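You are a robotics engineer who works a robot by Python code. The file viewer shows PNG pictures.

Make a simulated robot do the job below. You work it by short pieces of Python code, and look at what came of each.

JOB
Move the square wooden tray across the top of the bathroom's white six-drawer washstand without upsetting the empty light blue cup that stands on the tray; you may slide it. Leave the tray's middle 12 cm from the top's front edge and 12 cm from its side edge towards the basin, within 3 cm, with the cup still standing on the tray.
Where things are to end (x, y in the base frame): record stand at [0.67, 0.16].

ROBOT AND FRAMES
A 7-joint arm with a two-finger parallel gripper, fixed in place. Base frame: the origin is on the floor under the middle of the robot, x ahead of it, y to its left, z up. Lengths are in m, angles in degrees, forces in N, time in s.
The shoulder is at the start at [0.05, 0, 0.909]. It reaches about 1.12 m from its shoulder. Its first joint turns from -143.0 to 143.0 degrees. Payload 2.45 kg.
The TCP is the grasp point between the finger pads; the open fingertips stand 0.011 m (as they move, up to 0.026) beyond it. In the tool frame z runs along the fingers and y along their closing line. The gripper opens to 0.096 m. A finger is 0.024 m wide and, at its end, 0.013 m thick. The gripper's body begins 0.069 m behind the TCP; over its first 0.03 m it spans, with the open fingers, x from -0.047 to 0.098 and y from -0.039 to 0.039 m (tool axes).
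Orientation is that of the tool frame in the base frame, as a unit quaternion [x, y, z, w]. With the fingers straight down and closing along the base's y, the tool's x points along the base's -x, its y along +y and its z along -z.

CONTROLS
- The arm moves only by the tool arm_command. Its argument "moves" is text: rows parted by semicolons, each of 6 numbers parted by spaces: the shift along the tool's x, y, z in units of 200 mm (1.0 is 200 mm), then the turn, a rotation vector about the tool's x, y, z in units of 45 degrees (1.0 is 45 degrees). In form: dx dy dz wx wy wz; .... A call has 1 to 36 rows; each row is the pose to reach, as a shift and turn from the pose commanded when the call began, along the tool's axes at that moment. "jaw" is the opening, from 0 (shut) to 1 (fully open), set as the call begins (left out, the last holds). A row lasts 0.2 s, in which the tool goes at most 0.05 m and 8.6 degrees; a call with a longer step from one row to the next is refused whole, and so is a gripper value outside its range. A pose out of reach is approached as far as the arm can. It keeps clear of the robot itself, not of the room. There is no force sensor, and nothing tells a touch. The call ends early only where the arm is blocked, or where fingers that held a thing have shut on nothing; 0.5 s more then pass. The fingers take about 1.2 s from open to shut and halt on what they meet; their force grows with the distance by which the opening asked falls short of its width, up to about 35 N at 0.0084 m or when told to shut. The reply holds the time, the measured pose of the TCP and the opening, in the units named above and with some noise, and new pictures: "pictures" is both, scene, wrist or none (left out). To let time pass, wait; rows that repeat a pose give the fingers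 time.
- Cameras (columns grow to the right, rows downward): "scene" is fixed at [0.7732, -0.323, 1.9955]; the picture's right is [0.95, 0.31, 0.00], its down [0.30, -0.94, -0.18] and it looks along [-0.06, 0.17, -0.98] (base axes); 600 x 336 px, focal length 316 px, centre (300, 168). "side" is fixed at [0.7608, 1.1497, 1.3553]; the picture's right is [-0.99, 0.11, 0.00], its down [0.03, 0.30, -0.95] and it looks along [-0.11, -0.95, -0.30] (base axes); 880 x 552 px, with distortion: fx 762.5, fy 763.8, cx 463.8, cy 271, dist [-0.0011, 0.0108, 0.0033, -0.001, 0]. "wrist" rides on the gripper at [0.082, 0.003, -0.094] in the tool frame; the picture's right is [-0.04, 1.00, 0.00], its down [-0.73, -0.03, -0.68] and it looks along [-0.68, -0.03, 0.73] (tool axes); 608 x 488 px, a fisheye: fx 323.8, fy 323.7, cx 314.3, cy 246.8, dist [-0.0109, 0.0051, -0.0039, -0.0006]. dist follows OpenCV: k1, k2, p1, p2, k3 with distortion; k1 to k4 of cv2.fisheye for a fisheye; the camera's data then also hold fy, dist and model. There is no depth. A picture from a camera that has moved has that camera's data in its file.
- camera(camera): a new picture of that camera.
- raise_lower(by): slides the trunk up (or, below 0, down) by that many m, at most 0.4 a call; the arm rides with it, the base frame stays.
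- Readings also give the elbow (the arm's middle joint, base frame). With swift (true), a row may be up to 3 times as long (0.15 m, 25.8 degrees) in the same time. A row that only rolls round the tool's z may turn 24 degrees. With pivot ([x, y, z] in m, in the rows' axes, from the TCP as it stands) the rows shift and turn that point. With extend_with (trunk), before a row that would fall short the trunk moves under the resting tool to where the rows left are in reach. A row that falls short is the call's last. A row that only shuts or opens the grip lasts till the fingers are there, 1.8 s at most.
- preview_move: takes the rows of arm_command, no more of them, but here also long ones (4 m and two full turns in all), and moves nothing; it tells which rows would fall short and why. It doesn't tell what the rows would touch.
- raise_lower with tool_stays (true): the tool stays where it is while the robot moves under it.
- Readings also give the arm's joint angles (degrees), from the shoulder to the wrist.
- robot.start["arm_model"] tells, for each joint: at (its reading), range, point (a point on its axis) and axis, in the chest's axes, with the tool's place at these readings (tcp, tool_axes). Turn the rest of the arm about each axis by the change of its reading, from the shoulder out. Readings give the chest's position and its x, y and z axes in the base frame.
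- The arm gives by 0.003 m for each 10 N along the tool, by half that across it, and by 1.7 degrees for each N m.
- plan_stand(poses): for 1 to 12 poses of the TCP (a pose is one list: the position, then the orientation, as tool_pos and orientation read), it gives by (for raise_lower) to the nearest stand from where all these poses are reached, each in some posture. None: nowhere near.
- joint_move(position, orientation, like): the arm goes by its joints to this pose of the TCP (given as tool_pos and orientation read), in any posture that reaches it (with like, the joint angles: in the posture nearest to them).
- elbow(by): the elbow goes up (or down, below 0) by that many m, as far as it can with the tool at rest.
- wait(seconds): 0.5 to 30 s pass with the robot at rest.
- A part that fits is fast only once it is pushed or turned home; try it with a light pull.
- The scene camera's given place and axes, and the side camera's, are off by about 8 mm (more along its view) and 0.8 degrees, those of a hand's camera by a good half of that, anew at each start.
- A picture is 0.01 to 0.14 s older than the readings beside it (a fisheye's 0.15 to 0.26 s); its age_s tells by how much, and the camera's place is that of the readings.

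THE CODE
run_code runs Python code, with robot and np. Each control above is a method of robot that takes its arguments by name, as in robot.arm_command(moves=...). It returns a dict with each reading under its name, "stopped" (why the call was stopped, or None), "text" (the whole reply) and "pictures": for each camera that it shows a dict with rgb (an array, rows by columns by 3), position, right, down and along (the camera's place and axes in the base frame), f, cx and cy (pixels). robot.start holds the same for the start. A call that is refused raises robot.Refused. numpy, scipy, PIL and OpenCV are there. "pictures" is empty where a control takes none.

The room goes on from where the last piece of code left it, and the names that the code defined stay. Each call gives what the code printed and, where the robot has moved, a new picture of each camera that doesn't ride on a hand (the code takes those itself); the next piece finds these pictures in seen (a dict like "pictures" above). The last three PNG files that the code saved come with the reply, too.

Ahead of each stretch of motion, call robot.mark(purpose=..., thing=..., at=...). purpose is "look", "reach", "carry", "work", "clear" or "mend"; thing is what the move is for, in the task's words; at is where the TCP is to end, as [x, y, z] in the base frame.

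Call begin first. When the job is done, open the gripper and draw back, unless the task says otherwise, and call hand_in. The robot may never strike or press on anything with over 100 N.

Request:
begin()

```text
The code runs in /workdir/runs/start0.
time: 0.0
tool_pos: [0.3276, -0.2388, 1.2103]
orientation: [0.0, 1.0, 0.0, 0.0]
gripper_width: 0.096
joint angles: [41.2, 0.2, -0.3, 20.5, 0.5, 32.5, -41.1]
elbow: [0.1519, -0.0853, 1.4972]
trunk travel left (down, up): [-0.569, 0.071]
chest position: [0.0001, 0.0007, 0.9942]
chest axes: [[1.0, -0.0002, 0.0], [0.0002, 1.0, 0.0], [0.0, 0.0, 1.0]]
at 0 s; pictures: scene, side
```

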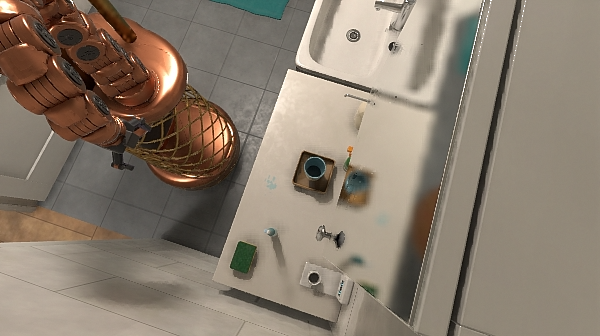

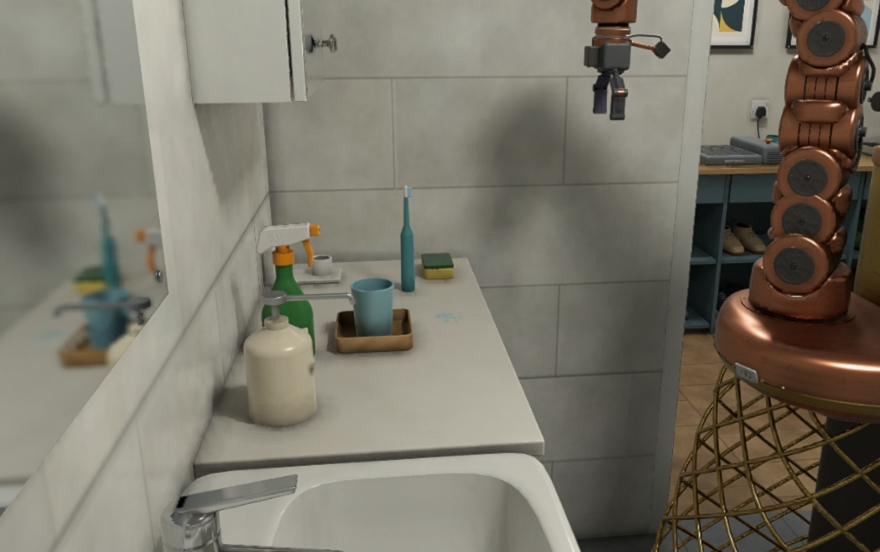

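```python
from PIL import Image
import cv2
print(robot.start['text'])
print(robot.start['arm_model'])
P=robot.start['pictures']
for k,p in P.items():
    print(k,{a:b for a,b in p.items() if a!='rgb'})
sc=P['scene']; sd=P['side']
Image.fromarray(sc['rgb'][40:330,190:430]).resize((960,1160),Image.BICUBIC).save('sc.png')
Image.fromarray(sd['rgb'][170:490,180:580]).resize((1400,1120),Image.BICUBIC).save('sd.png')
w=robot.camera(camera='wrist')
wp=w['pictures']['wrist']
print({a:b for a,b in wp.items() if a!='rgb'})
Image.fromarray(wp['rgb']).resize((1216,976),Image.BICUBIC).save('w.png')
```

```text
time: 0.0
tool_pos: [0.3276, -0.2388, 1.2103]
orientation: [0.0, 1.0, 0.0, 0.0]
gripper_width: 0.096
joint angles: [41.2, 0.2, -0.3, 20.5, 0.5, 32.5, -41.1]
elbow: [0.1519, -0.0853, 1.4972]
trunk travel left (down, up): [-0.569, 0.071]
chest position: [0.0001, 0.0007, 0.9942]
chest axes: [[1.0, -0.0002, 0.0], [0.0002, 1.0, 0.0], [0.0, 0.0, 1.0]]
{'at': [41.2, 0.15, -0.26, 20.49, 0.52, 32.53, -41.13], 'range': [[-141.0, 141.0], [-24.0, 37.0], [-36.0, 36.0], [-17.0, 37.0], [-164.0, 164.0], [-39.0, 39.0], [-172.0, 172.0]], 'point': [[0.05, 0.0, -0.0849], [0.0505, -0.0004, 0.1395], [0.0515, -0.0009, 0.2789], [0.153, -0.0871, 0.4987], [0.205, -0.1325, 0.5079], [0.327, -0.239, 0.4279], [0.327, -0.239, 0.3679]], 'axis': [[0.0, 0.0, -1.0], [1.9759, 2.2574, 0.0], [1.5049, -1.3172, -0.0163], [2.6342, 3.0099, -0.0359], [0.7467, -0.6519, 0.1321], [1.973, 2.2599, 0.0003], [0.0, 0.0002, -1.0]], 'slides': [False, False, False, False, False, False, False], 'tcp': [0.327, -0.239, 0.2163], 'tool_axes': [[-1.0, -0.0001, 0.0], [-0.0001, 1.0, 0.0002], [0.0, 0.0002, -1.0]]}
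scene {'position': array([ 0.7732, -0.323 ,  1.9955]), 'right': array([0.9523, 0.3051, 0.    ]), 'down': array([ 0.3   , -0.9364, -0.1821]), 'along': array([-0.0556,  0.1734, -0.9833]), 'f': 316.5, 'cx': 300.0, 'cy': 168.0, 'age_s': 0.113}
wrist {'position': array([ 0.2438, -0.2362,  1.302 ]), 'right': array([4.140e-02, 9.992e-01, 9.000e-04]), 'down': array([ 0.733 , -0.031 ,  0.6796]), 'along': array([ 0.679 , -0.0274, -0.7337]), 'f': 323.8, 'cx': 314.3, 'cy': 246.8, 'fy': 323.7, 'dist': array([-0.0109,  0.0051, -0.0039, -0.0006]), 'model': 'fisheye', 'age_s': 0.258}
side {'position': array([0.7608, 1.1497, 1.3553]), 'right': array([-0.9936,  0.1129,  0.    ]), 'down': array([ 0.0341,  0.2999, -0.9534]), 'along': array([-0.1076, -0.9473, -0.3018]), 'f': 762.5, 'cx': 463.8, 'cy': 271.0, 'fy': 763.8, 'dist': array([-0.0011,  0.0108,  0.0033, -0.001 ,  0.    ]), 'model': 'radial', 'age_s': 0.122}
{'position': array([ 0.2438, -0.2362,  1.302 ]), 'right': array([4.140e-02, 9.992e-01, 9.000e-04]), 'down': array([ 0.733 , -0.031 ,  0.6796]), 'along': array([ 0.679 , -0.0274, -0.7337]), 'f': 323.8, 'cx': 314.3, 'cy': 246.8, 'fy': 323.7, 'dist': array([-0.0109,  0.0051, -0.0039, -0.0006]), 'model': 'fisheye', 'age_s': 0.258}
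at 0 s; pictures: sc.png, sd.png, w.png
```

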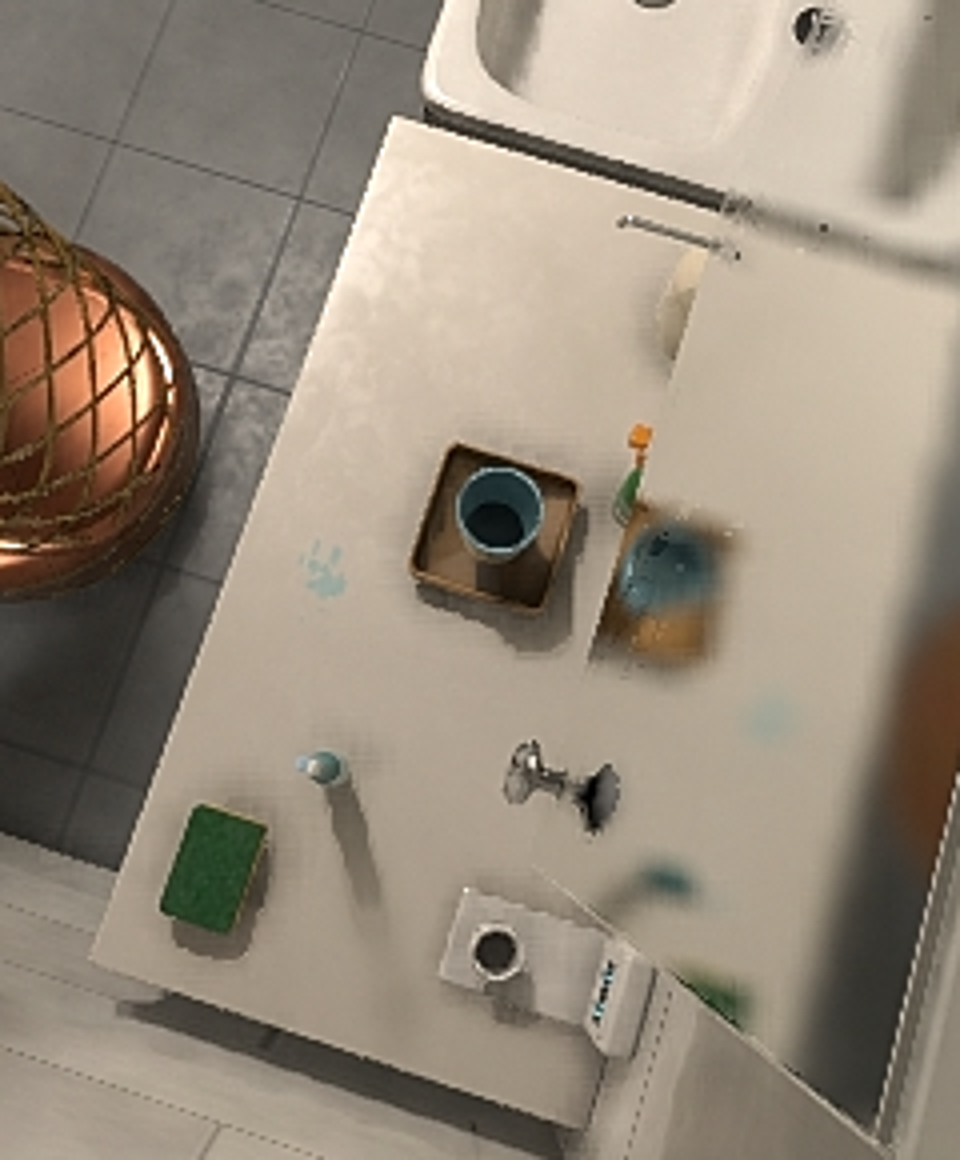

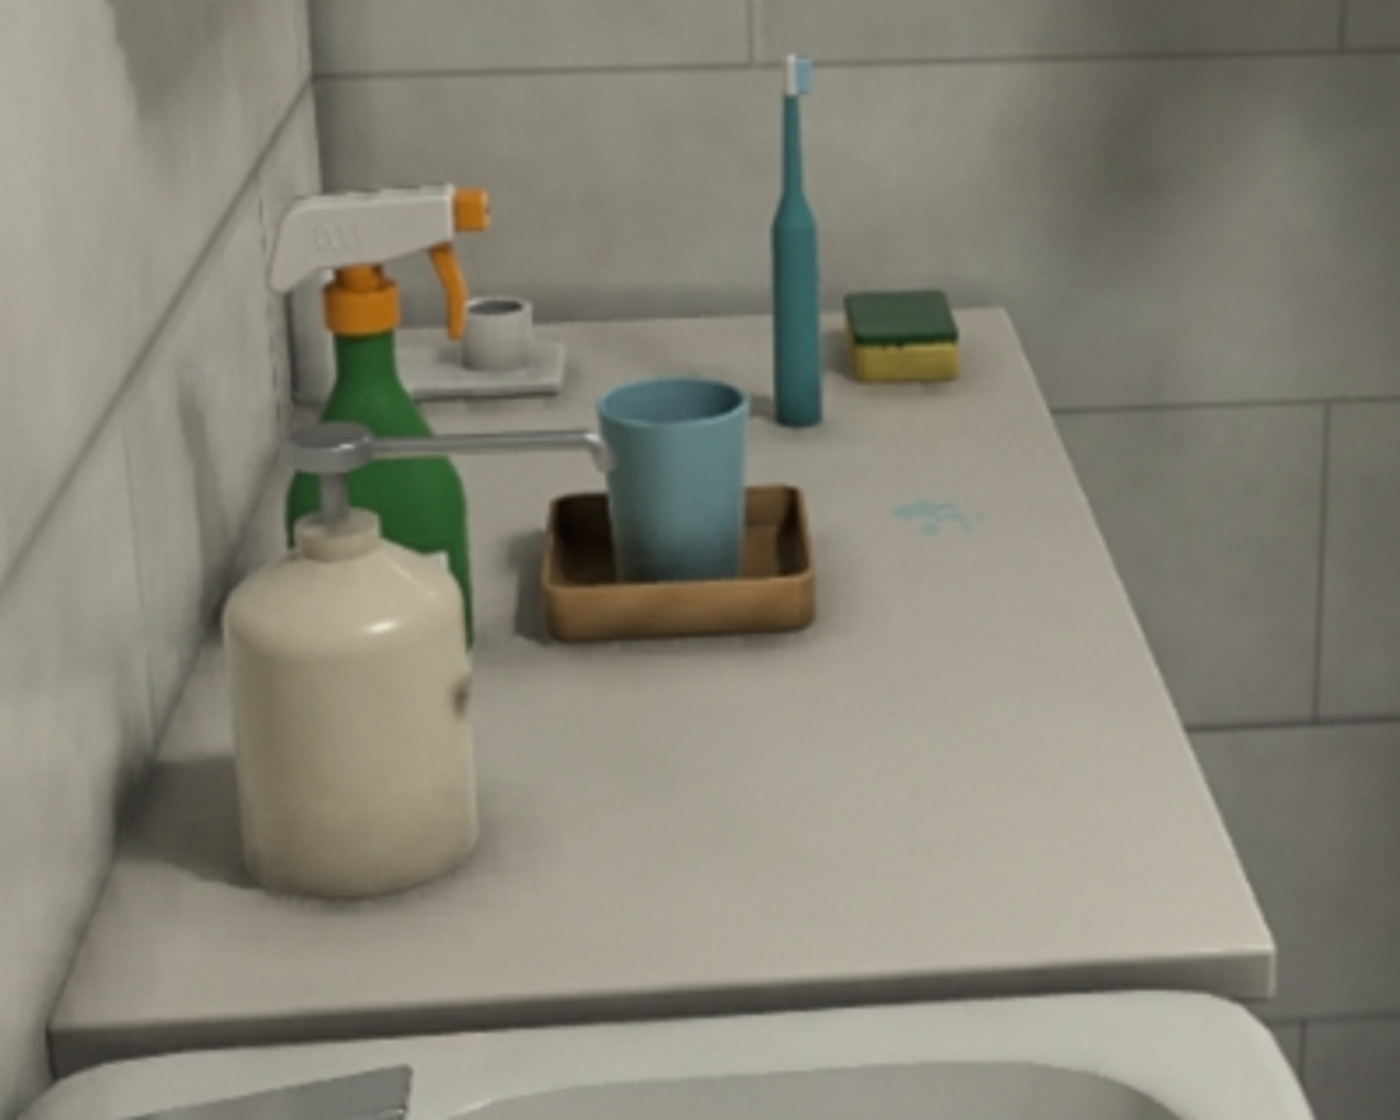

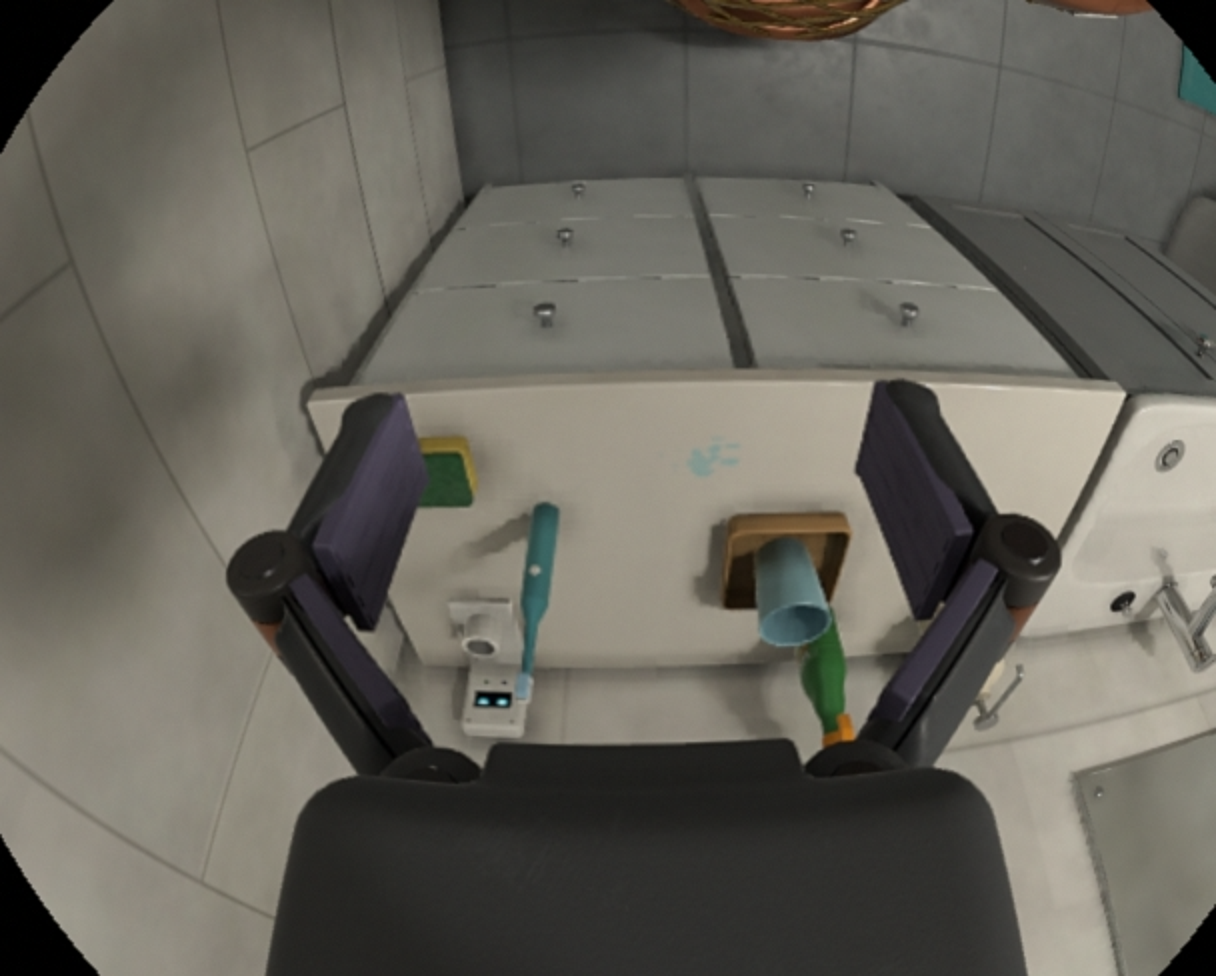

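```python
def ray(p,u,v):
    f=p['f']; fy=p.get('fy',f)
    K=np.array([[f,0,p['cx']],[0,fy,p['cy']],[0,0,1.]])
    pt=np.array([[[u,v]]],float)
    m=p.get('model')
    if m=='fisheye':
        xd=(u-p['cx'])/f; yd=(v-p['cy'])/fy
        td=np.hypot(xd,yd); t=td; k=p['dist']
        for i in range(30):
            t=td/(1+k[0]*t**2+k[1]*t**4+k[2]*t**6+k[3]*t**8)
        s=np.sin(t)/max(td,1e-9)
        d=np.array(p['right'])*xd*s+np.array(p['down'])*yd*s+np.array(p['along'])*np.cos(t)
        return np.array(p['position']),d/np.linalg.norm(d)
    elif m=='radial':
        x,y=cv2.undistortPoints(pt,K,np.array(p['dist']))[0,0]
    else:
        x,y=(u-p['cx'])/f,(v-p['cy'])/fy
    d=np.array(p['right'])*x+np.array(p['down'])*y+np.array(p['along'])
    return np.array(p['position']),d/np.linalg.norm(d)
def proj(p,X):
    d=np.array(X,float)-p['position']
    x,y,z=d@p['right'],d@p['down'],d@p['along']
    f=p['f']; fy=p.get('fy',f); m=p.get('model')
    if m=='fisheye':
        r=np.hypot(x,y); t=np.arctan2(r,z); k=p['dist']
        td=t*(1+k[0]*t**2+k[1]*t**4+k[2]*t**6+k[3]*t**8)
        return np.array([p['cx']+f*td*x/r,p['cy']+fy*td*y/r])
    x/=z;y/=z
    if m=='radial':
        k1,k2,p1,p2,k3=p['dist']; r2=x*x+y*y; c=1+k1*r2+k2*r2*r2+k3*r2**3
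        x,y=x*c+2*p1*x*y+p2*(r2+2*x*x), y*c+p1*(r2+2*y*y)+2*p2*x*y
    return np.array([p['cx']+f*x,p['cy']+fy*y])
def tri(*rs):
    A=np.zeros((3,3));b=np.zeros(3)
    for o,d in rs:
        M=np.eye(3)-np.outer(d,d);A+=M;b+=M@o
    X=np.linalg.solve(A,b)
    return X.round(4),[round(float(np.linalg.norm(np.cross(X-o,d))),4) for o,d in rs]
def onz(r,z):
    o,d=r; return (o+d*(z-o[2])/d[2]).round(4)
SC=lambda u,v: ray(sc,190+u/4-.5+.5,40+v/4-.5+.5)
SD=lambda u,v: ray(sd,180+u/3.5,170+v/3.5)
W=lambda u,v: ray(wp,u/2,v/2)
print('front basin corner',tri(SC(393,117),SD(1274,947),W(1126,392)))
print('front far corner',tri(SC(90,960),SD(1003,308),W(308,402)))
print('cup top',tri(SC(500,512),SD(673,401),W(794,624)))
print('tray front-left',tri(SC(453,442),SD(815,575),W(850,530)))
print('tray front-right',tri(SC(410,572),SD(800,486),W(728,533)))
print('tray back-left',tri(SC(583,484),SD(542,587)))
print('tray back-right',tri(SC(541,613),SD(552,496),W(723,608)))
print('toothbrush tip',tri(SC(310,765),SD(795,58),W(523,697)))
print('knob',tri(SC(520,772),ray(sd,333,43)))
print('spray nozzle',tri(SC(632,435),SD(488,208)))
print('soap nozzle',tri(SC(622,220),SD(603,445),W(1020,670)))
Image.fromarray(sc['rgb'][140:205,280:350]).resize((1120,1040),Image.BICUBIC).save('sc.png')
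Image.fromarray(sd['rgb'][265:365,320:430]).resize((1100,1000),Image.BICUBIC).save('sd.png')
Image.fromarray(wp['rgb'][240:340,345:445]).resize((1000,1000),Image.BICUBIC).save('w.png')
```

```text
front basin corner (array([0.5456, 0.2595, 0.8358]), [0.0133, 0.0081, 0.0142])
front far corner (array([ 0.5495, -0.576 ,  0.8332]), [0.0191, 0.0094, 0.0193])
cup top (array([ 0.768 , -0.1068,  0.935 ]), [0.0147, 0.0089, 0.0138])
tray front-left (array([ 0.7048, -0.0451,  0.8669]), [0.0135, 0.0066, 0.0132])
tray front-right (array([ 0.7059, -0.1707,  0.8649]), [0.0145, 0.0072, 0.0138])
tray back-left (array([ 0.8338, -0.0577,  0.8607]), [0.0081, 0.0081])
tray back-right (array([ 0.8316, -0.1685,  0.8639]), [0.0169, 0.0104, 0.0151])
toothbrush tip (array([ 0.6956, -0.3524,  1.0536]), [0.015, 0.0089, 0.014])
knob (array([ 0.8253, -0.3223,  1.3319]), [0.0091, 0.0091])
spray nozzle (array([ 0.8494, -0.0533,  1.0497]), [0.0075, 0.0075])
soap nozzle (array([0.7917, 0.145 , 1.0027]), [0.0115, 0.0099, 0.0105])
at 0 s; pictures: sc.png, sd.png, w.png
```

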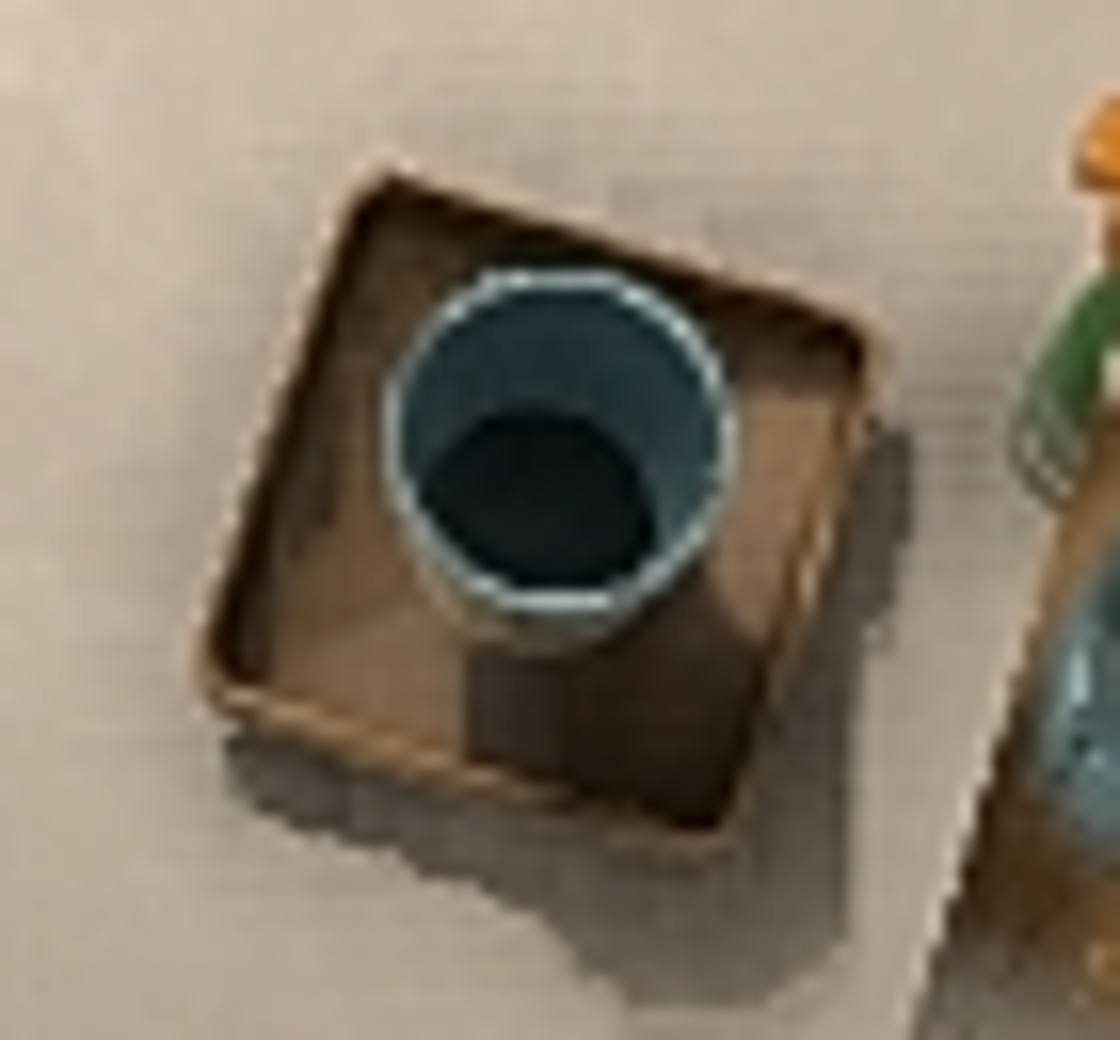

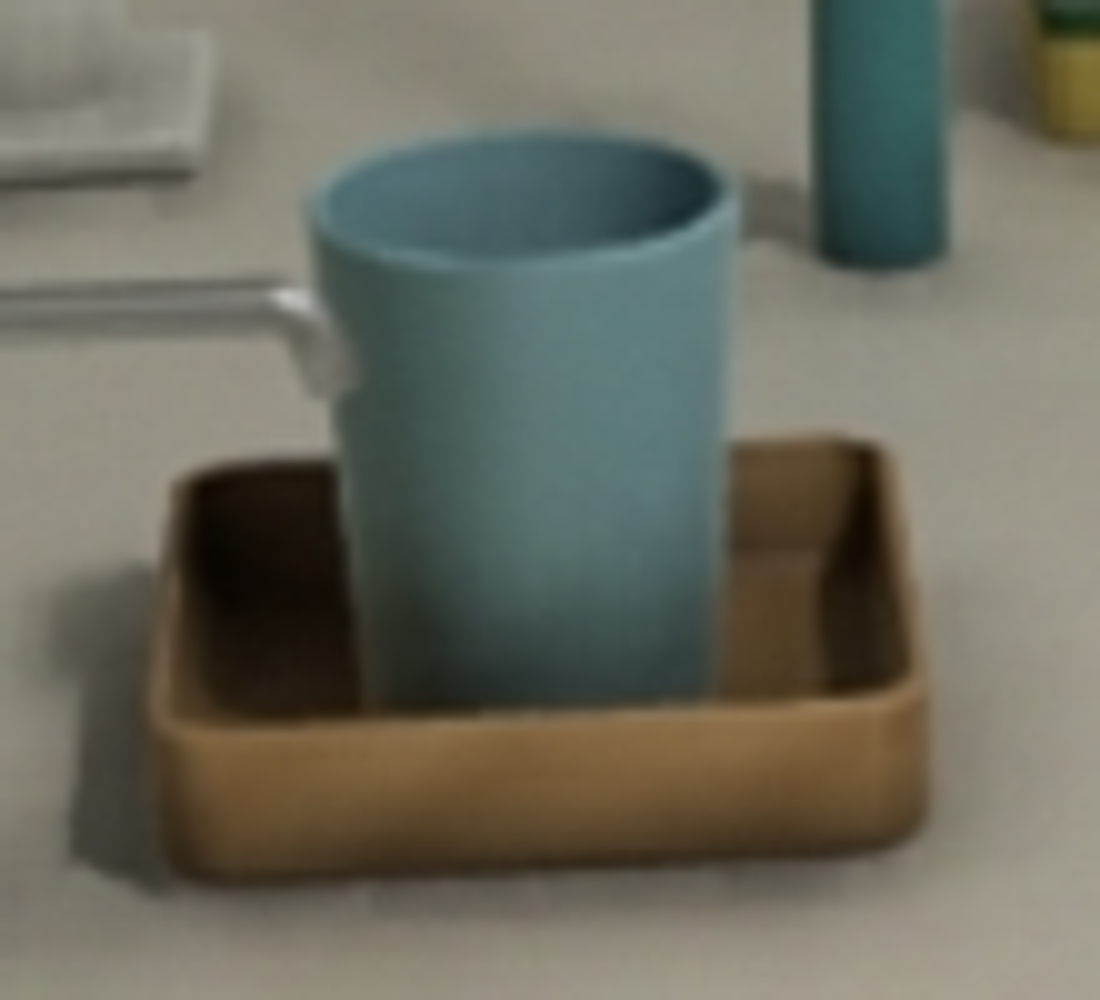

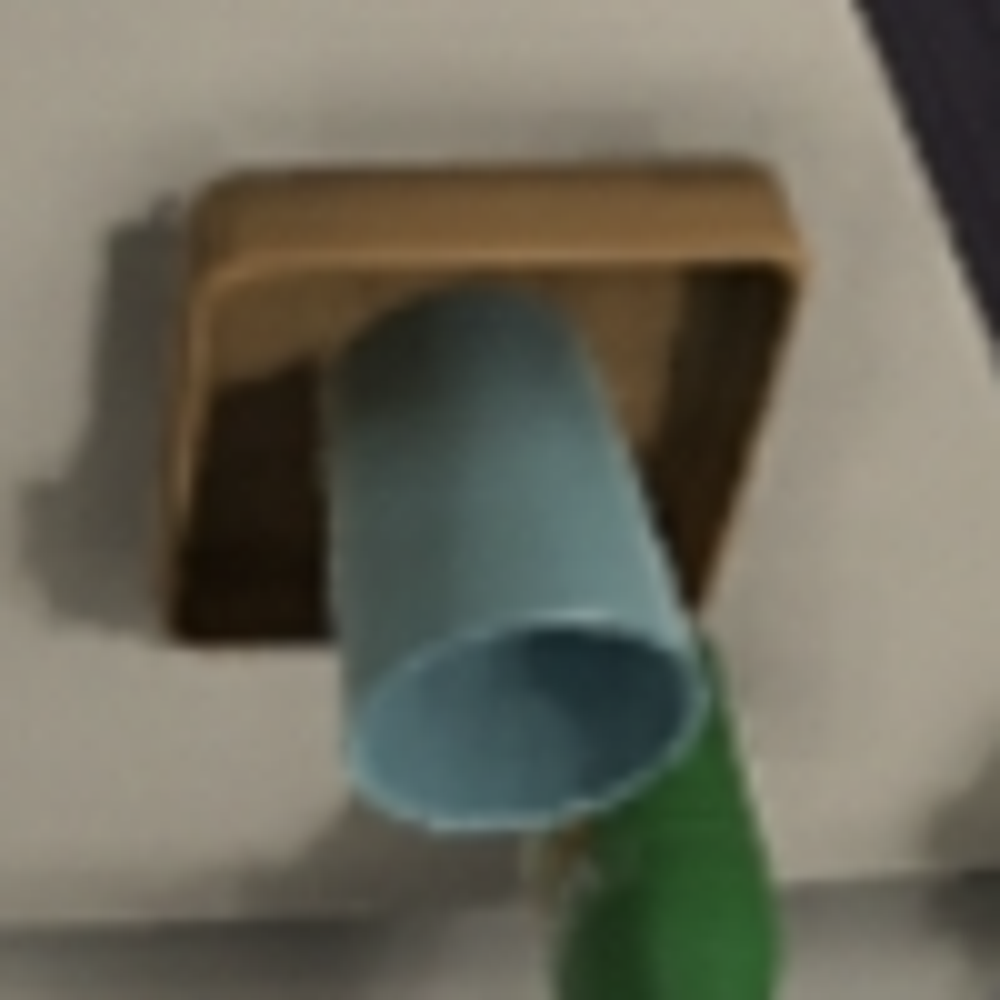

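```python
def avg(cam,n=6):
    ps=[robot.camera(camera=cam)['pictures'][cam] for i in range(n)]
    p=dict(ps[-1]); p['rgb']=np.mean([q['rgb'] for q in ps],0).round().astype(np.uint8)
    for k in ('position','right','down','along'): p[k]=np.mean([q[k] for q in ps],0)
    return p
def crop(p,u0,v0,u1,v1,s,name,pts=(),g=1.0):
    im=p['rgb'][v0:v1,u0:u1]
    im=(255*(im/255.)**g).astype(np.uint8)
    im=np.array(Image.fromarray(im).resize((int((u1-u0)*s),int((v1-v0)*s)),Image.BICUBIC))
    for X in pts:
        q=proj(p,X); cv2.circle(im,(int((q[0]-u0)*s),int((q[1]-v0)*s)),3,(255,0,0),-1)
    Image.fromarray(im).save(name)
T=np.array(robot.start['tool_pos'])
pts=[T,T+[0,.048,-.011],T+[0,-.048,-.011],wp['position']]+[T+[a,b,0.069] for a in(.047,-.098) for b in (-.039,.039)]
crop(sd,570,0,690,130,8,'sd.png',pts,.7)
crop(sc,95,105,165,185,12,'sc.png',pts,.7)
crop(wp,100,170,550,420,3,'w.png',pts[:3],.7)
print(robot.camera(camera='side')['text'])
```

```text
taken
at 0 s; pictures: sd.png, sc.png, w.png
```

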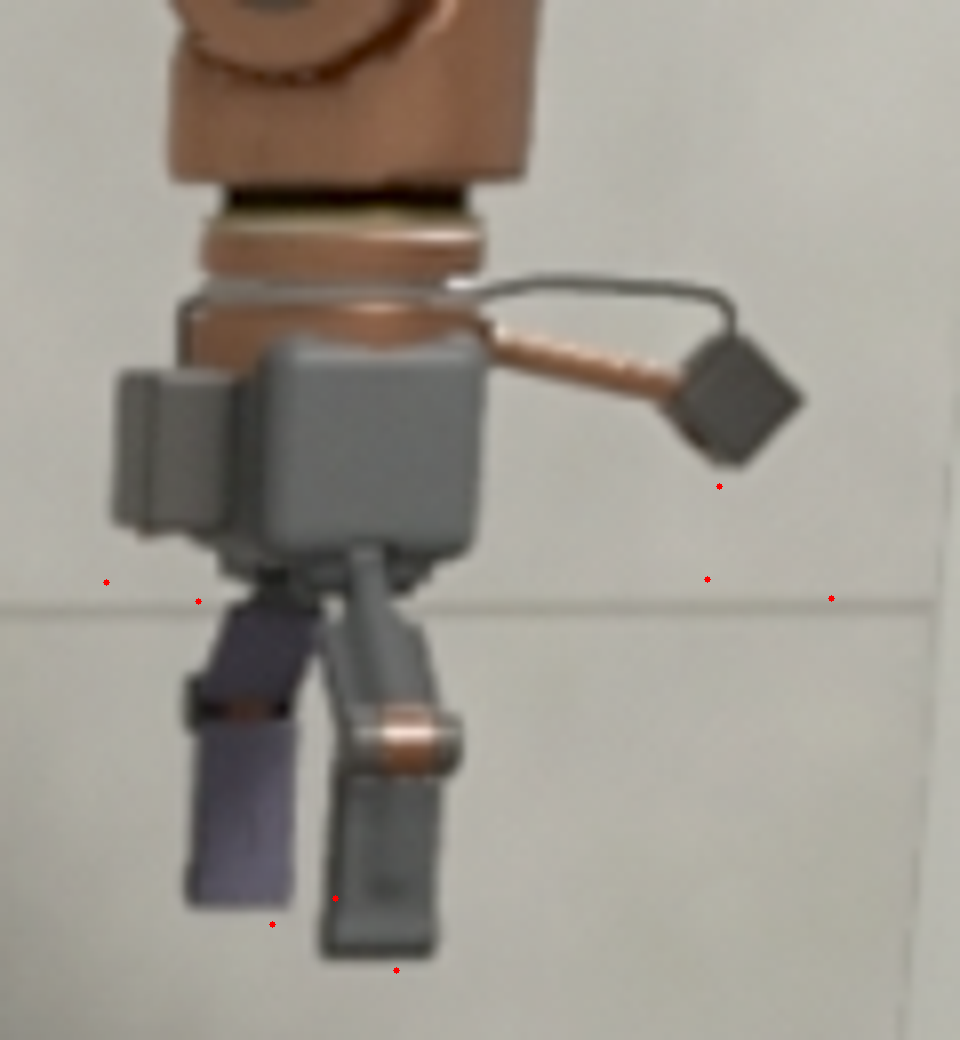

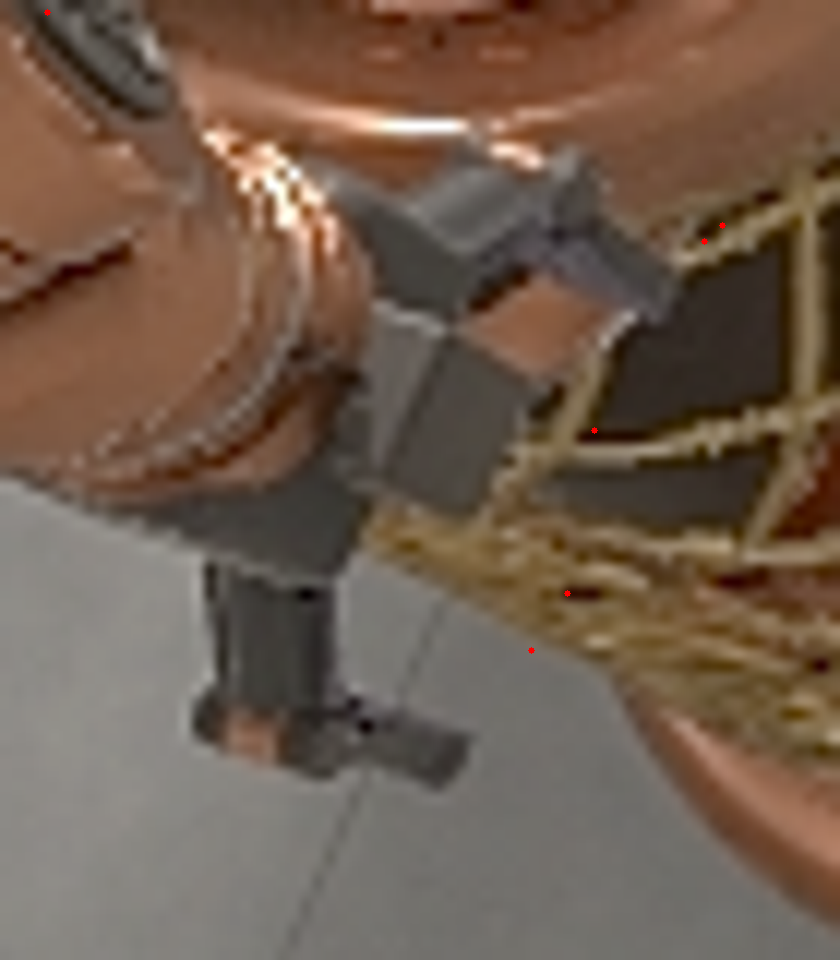

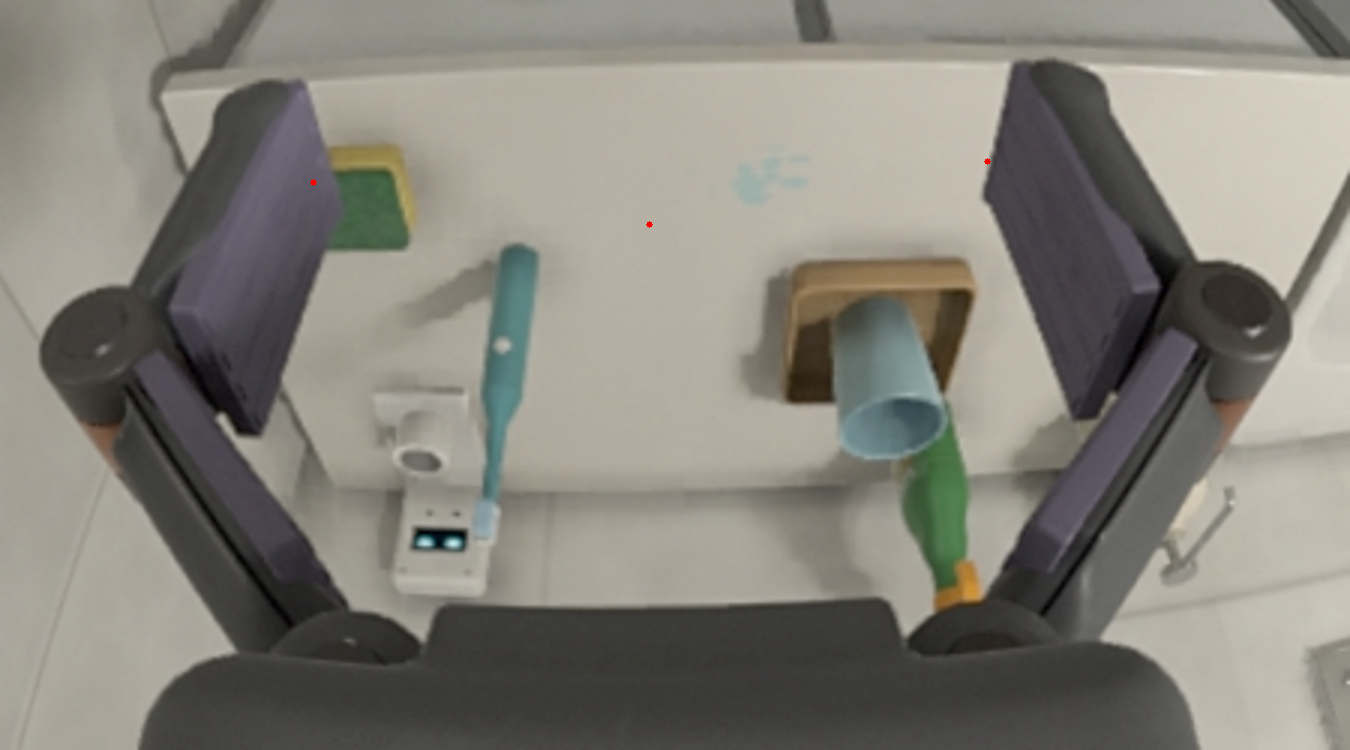

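```python
from scipy.spatial.transform import Rotation as R, Slerp
from scipy.optimize import least_squares
R0=R.from_quat(robot.start['orientation'])
def axes(p): return np.array([p['right'],p['down'],p['along']]).T
def corr(p,e):
    A=axes(p); B=A@R.from_rotvec(e[3:6]).as_matrix()
    q=dict(p); q['position']=p['position']+A@e[:3]; q['right'],q['down'],q['along']=B.T
    return q
c_sc=lambda u,v:(190+u/4,40+v/4); c_sd=lambda u,v:(180+u/3.5,170+v/3.5); c_w=lambda u,v:(u/2,v/2)
z_sc=lambda u,v:(280+u/16,140+v/16); z_sd=lambda u,v:(320+u/10,265+v/10); z_w=lambda u,v:(345+u/10,240+v/10)
w3=lambda u,v:(100+u/3,170+v/3)
views={'sc':(sc,0),'sd':(sd,1),'w0':(wp,2)}
obs={
'cornerB':{'sc':c_sc(393,117),'sd':c_sd(1274,947),'w0':c_w(1126,392)},
'cornerF':{'sc':c_sc(90,960),'sd':c_sd(1003,308),'w0':w3(162,94)},
'cup':{'sc':z_sc(560,437),'sd':z_sd(524,197),'w0':z_w(526,723)},
'spot':{'sc':c_sc(327,584),'sd':c_sd(920,511),'w0':w3(752,187)},
'holder':{'sc':c_sc(496,951),'sd':c_sd(498,306),'w0':w3(421,459)},
'trayFL':{'sc':z_sc(378,165),'sd':z_sd(915,695),'w0':z_w(797,262)},
'trayFR':{'sc':z_sc(208,680),'sd':z_sd(880,437),'w0':z_w(212,277)},
'trayBR':{'sc':z_sc(725,845),'sd':z_sd(185,470),'w0':z_w(170,642)},
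'soap':{'sc':c_sc(624,221),'sd':c_sd(597,440),'w0':w3(1232,503)},
}
names=list(obs)
X0=np.array([tri(*[ray(views[k][0],*uv) for k,uv in obs[n].items()])[0] for n in names])
def res(x,show=False):
    E=x[:18].reshape(3,6); hw,L,tz=x[18:21]; X=x[21:].reshape(-1,3)
    C={k:corr(p,E[i]) for k,(p,i) in views.items()}
    r=[]
    for n,Xi in zip(names,X):
        for k,uv in obs[n].items():
            d=proj(C[k],Xi)-uv; r+=list(d/0.6)
            if show: print(n,k,d.round(1))
    g=lambda a:T+R0.apply(a)
    for k,a,uv,s in [('w0',[hw,-.048,tz],w3(304,84),1.5),('w0',[-hw,-.048,tz],w3(343,213),1.5),('w0',[hw,-.048,tz-L],w3(192,308),1.5),('w0',[-hw,-.048,tz-L],w3(260,433),1.5),
        ('w0',[hw,.048,tz],w3(1013,64),1.5),('w0',[-hw,.048,tz],w3(984,196),1.5),('w0',[hw,.048,tz-L],w3(1133,292),1.5),('w0',[-hw,.048,tz-L],w3(1073,416),1.5),
        ('sd',[0,.057,.011],(570+378/8,958/8),.7),('sd',[0,-.048,.011],(570+244/8,908/8),.7),
        ('sc',[-.012,.048,.011],(95+655/12,105+322/12),.7),('sc',[-.012,-.048,.011],(95+470/12,105+738/12),.7)]:
        d=proj(C[k],g(a))-uv; r+=list(d/s)
        if show: print('g',k,d.round(1))
    for i,s in enumerate([1,1,.55]):
        r+=list(E[i,:3]/(np.array([.005,.005,.009])*s))+list(E[i,3:]/np.radians(.55*s))
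    r+=[(hw-.0115)/.001,(tz-.011)/.0007,(X[0,2]-X[1,2])/.001,(X[0,2]-X[3,2])/.001,(X[5,2]-X[6,2])/.001,(X[5,2]-X[7,2])/.001]
    return np.array(r)
s=least_squares(res,np.r_[np.zeros(18),.0115,.04,.011,X0.ravel()],x_scale=.01)
res(s.x,True); E=s.x[:18].reshape(3,6)
print(s.cost,E[:,:3].round(4),np.degrees(E[:,3:]).round(2),s.x[18:21])
sdv=np.sqrt(np.diag(np.linalg.inv(s.jac.T@s.jac)))[21:].reshape(-1,3)
for n,X,e in zip(names,s.x[21:].reshape(-1,3),sdv): print(n,X.round(4),e.round(4))
csc,csd=corr(sc,E[0]),corr(sd,E[1])
print('knob',tri(ray(csc,*c_sc(520,772)),ray(csd,333,43)))
o,d=ray(csd,306,100); print('cab corner',[ (o+d*(x-o[0])/d[0]).round(3) for x in(.85,.86,.87)])
for t in (20,30,40):
    q=(R.from_euler('y',-t,degrees=True)*R0)
    print(t,q.apply([0,0,1]).round(2),robot.plan_stand(poses=[list(p)+list(q.as_quat()) for p in ([.69,-.165,.94],[.725,-.165,.87],[.625,.1,.87],[.56,.1,1.0])])['text'])
```

```text
cornerB sc [-0.3 -0.4]
cornerB sd [-0.1 -0.3]
cornerB w0 [0.2 0.1]
cornerF sc [ 0.2 -0.2]
cornerF sd [0.  0.1]
cornerF w0 [-0.2  0.1]
cup sc [-0.1  0.2]
cup sd [0.1 0.2]
cup w0 [0.1 0.3]
spot sc [0.5 0.1]
spot sd [-0.1  0.2]
spot w0 [-0.1 -0.5]
holder sc [-0.1 -0. ]
holder sd [0.1 0.3]
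holder w0 [-0.1  0.5]
trayFL sc [-0.8  0.5]
trayFL sd [-0.7 -0.1]
trayFL w0 [ 0.5 -0.7]
trayFR sc [-0.6 -0.2]
trayFR sd [-0.5 -0.1]
trayFR w0 [ 0.1 -0.3]
trayBR sc [ 0.2 -0. ]
trayBR sd [ 0.4 -0. ]
trayBR w0 [-0.   0.6]
soap sc [ 0.7 -0.1]
soap sd [0.3 0. ]
soap w0 [-0.2  0. ]
g w0 [-1.5 -0.2]
g w0 [-1.9 -1.4]
g w0 [1.9 0.8]
g w0 [1.5 1.5]
g w0 [1.6 0. ]
g w0 [ 1.3 -1.1]
g w0 [-1.8 -1.1]
g w0 [-1.5  1.4]
g sd [ 0.4 -0.1]
g sd [ 0.2 -0.3]
g sc [0.1 0. ]
g sc [0.3 0.1]
23.036406999884417 [[ 0.0044 -0.0011  0.0124]
 [-0.0014 -0.0033 -0.0003]
 [-0.0013  0.0045  0.0023]] [[ 1.09  0.71 -0.11]
 [-0.3   0.3   0.07]
 [ 0.04 -0.04 -0.38]] [0.01128184 0.04134354 0.01097387]
cornerB [0.5514 0.2761 0.8368] [0.0023 0.0032 0.0023]
cornerF [ 0.5523 -0.5559  0.8368] [0.0022 0.0026 0.0024]
cup [ 0.771  -0.0928  0.9367] [0.0025 0.0021 0.0024]
spot [ 0.6429 -0.1858  0.8376] [0.0022 0.0018 0.0024]
holder [ 0.8777 -0.4388  0.8846] [0.0032 0.0025 0.0031]
trayFL [ 0.7104 -0.0322  0.8676] [0.0024 0.0022 0.0025]
trayFR [ 0.71   -0.1543  0.8677] [0.0024 0.002  0.0025]
trayBR [ 0.8334 -0.1538  0.8669] [0.0029 0.0023 0.0026]
soap [0.7991 0.1579 1.0075] [0.0026 0.003  0.0023]
knob (array([ 0.8249, -0.3037,  1.3283]), [0.002, 0.002])
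cab corner [array([0.85 , 0.075, 1.262]), array([ 0.86 , -0.047,  1.251]), array([ 0.87 , -0.169,  1.24 ])]
20 [ 0.34  0.   -0.94] by: 0.0
30 [ 0.5   0.   -0.87] by: 0.0
40 [ 0.64  0.   -0.77] by: 0.0
at 0 s; pictures: scene, side
```

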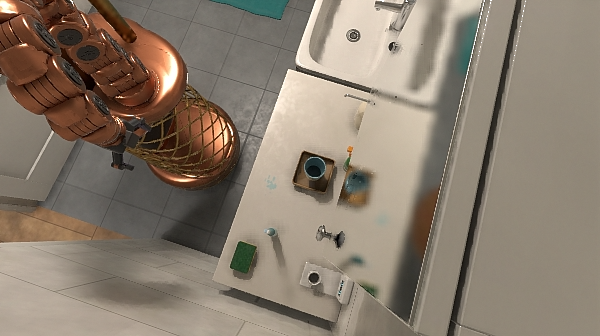

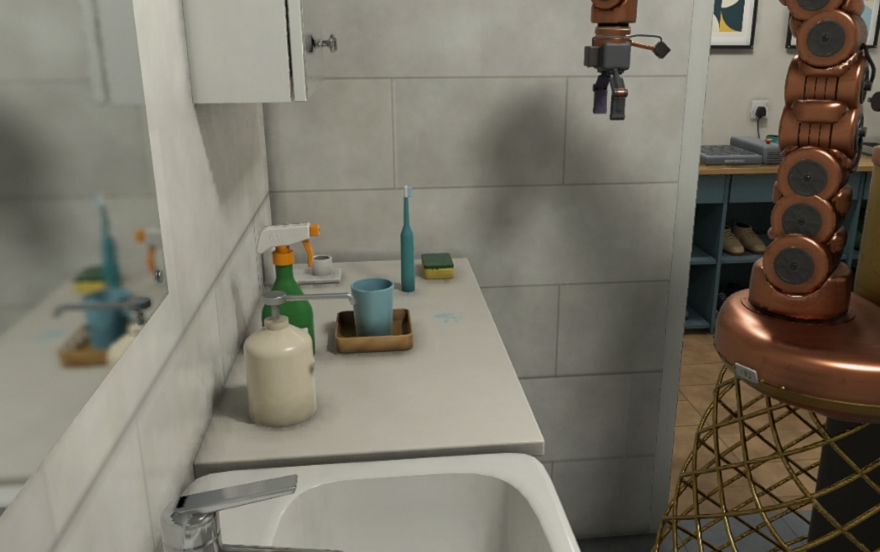

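```python
cmd_p=np.array([0.3272,-0.2386,1.2104]); cmd_R=R0
RG=R.from_euler('y',-30,degrees=True)*R0
zt=RG.apply([0,0,1])
def rows(poses,p0=None,r0=None):
    p0=cmd_p if p0 is None else p0; r0=cmd_R if r0 is None else r0
    out=[]
    for p,r in poses:
        d=r0.inv().apply(np.array(p)-p0)/0.2; w=np.degrees((r0.inv()*r).as_rotvec())/45
        out.append(' '.join('%.5f'%v for v in np.r_[d,w]))
    return '; '.join(out)
def go(poses,**kw):
    global cmd_p,cmd_R
    r=robot.arm_command(moves=rows(poses),**kw)
    cmd_p,cmd_R=np.array(poses[-1][0]),poses[-1][1]
    print(r['text'],'\nstopped',r['stopped'],'aim',cmd_p.round(4))
    return r
ease=lambda t:t*t*(3-2*t)
def path(ctrl,ra,rb,n):
    from math import comb
    ctrl=np.array(ctrl); m=len(ctrl)-1
    ts=np.linspace(0,1,400); B=sum(np.outer(comb(m,i)*ts**i*(1-ts)**(m-i),ctrl[i]) for i in range(m+1))
    L=np.r_[0,np.cumsum(np.linalg.norm(np.diff(B,axis=0),axis=1))]; L/=L[-1]
    sl=Slerp([0,1],R.concatenate([ra,rb]))
    return [(np.array([np.interp(ease(i/n),L,B[:,k]) for k in range(3)]),sl(min(1,ease(i/n)))) for i in range(1,n+1)]
G=np.array([.747,-.155,.853])-.026*zt
PRE=G-.055*zt
D=np.array([.671-.771,.158+.093,0])
p1=path([cmd_p,PRE-.16*zt,PRE],R0,RG,17)
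allp=p1+[(G,RG)]+[(G+D*t,RG) for t in (.25,.5,.75,1)]+[(G+D-.08*zt,RG),(G+D-.18*zt,RG)]
print(G,PRE,max(np.linalg.norm(a[0]-b[0]) for a,b in zip(p1,p1[1:])))
print(robot.preview_move(moves=rows(allp))['text'])
```

```text
[ 0.734      -0.155       0.87551666] [ 0.7065     -0.155       0.92314806] 0.043169760386955906
every row is in reach
at 0 s; pictures: scene, side
```

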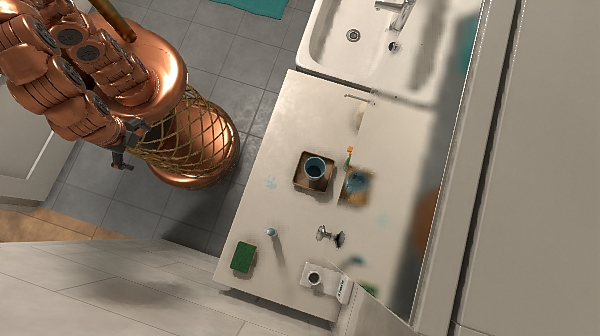

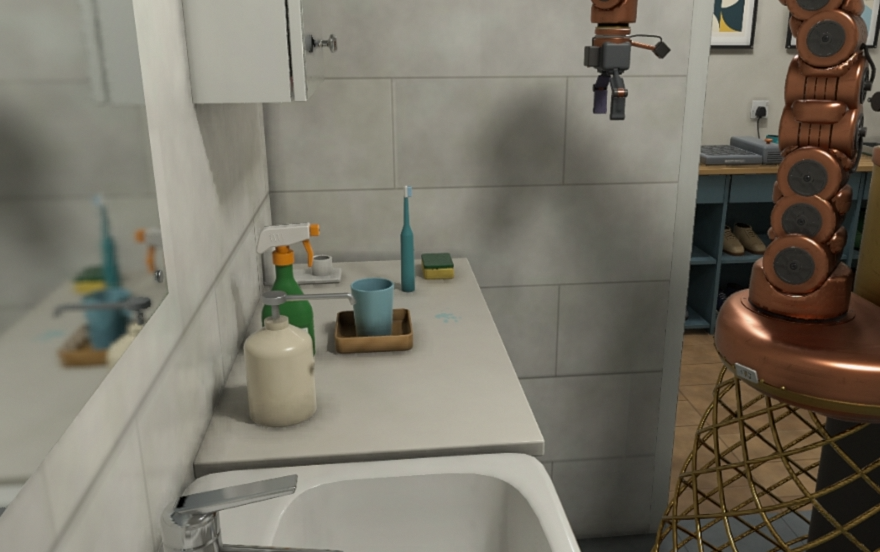

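```python
robot.mark(purpose='reach',thing='square wooden tray',at=[float(v) for v in G])
r1=go(p1,jaw=0.19)
w1=avg('wrist'); sd1=avg('side'); sc1=avg('scene')
cw1=corr(w1,E[2])
T1=np.array(r1['tool_pos']); R1=R.from_quat(r1['orientation'])
pts=[[x,-.155,.8675] for x in (.71,.73,.75,.77,.79,.81,.833)]+[[.709,y,.8675] for y in(-.12,-.09,-.06,-.032)]+[[.707,y,.837] for y in(-.15,-.12,-.09,-.06,-.032)]+[T1+R1.apply([a,b*r1['gripper_width']/2,.026]) for a in(-.0113,.0113) for b in(-1,1)]
crop(cw1,0,0,608,488,2,'w.png',pts,.7)
crop(corr(sd1,E[1]),320,180,520,370,6,'sd.png',pts,.7)
```

```text
time: 3.9
tool_pos: [0.7056, -0.1542, 0.9225]
orientation: [-0.001, 0.966, -0.002, 0.259]
gripper_width: 0.018
joint angles: [14.8, 13.6, 2.0, 22.3, 15.8, 7.4, -31.7]
elbow: [0.4138, -0.1119, 1.2948]
joints allow a turn about the tool's z of: [220.0, -170.0]
trunk travel left (down, up): [-0.569, 0.071]
chest position: [0.0001, 0.0007, 0.9942]
chest axes: [[1.0, 0.0, 0.0], [0.0, 1.0, 0.0], [0.0, 0.0, 1.0]] 
stopped None aim [ 0.7065 -0.155   0.9231]
at 4 s; pictures: scene, side, w.png, sd.png
```

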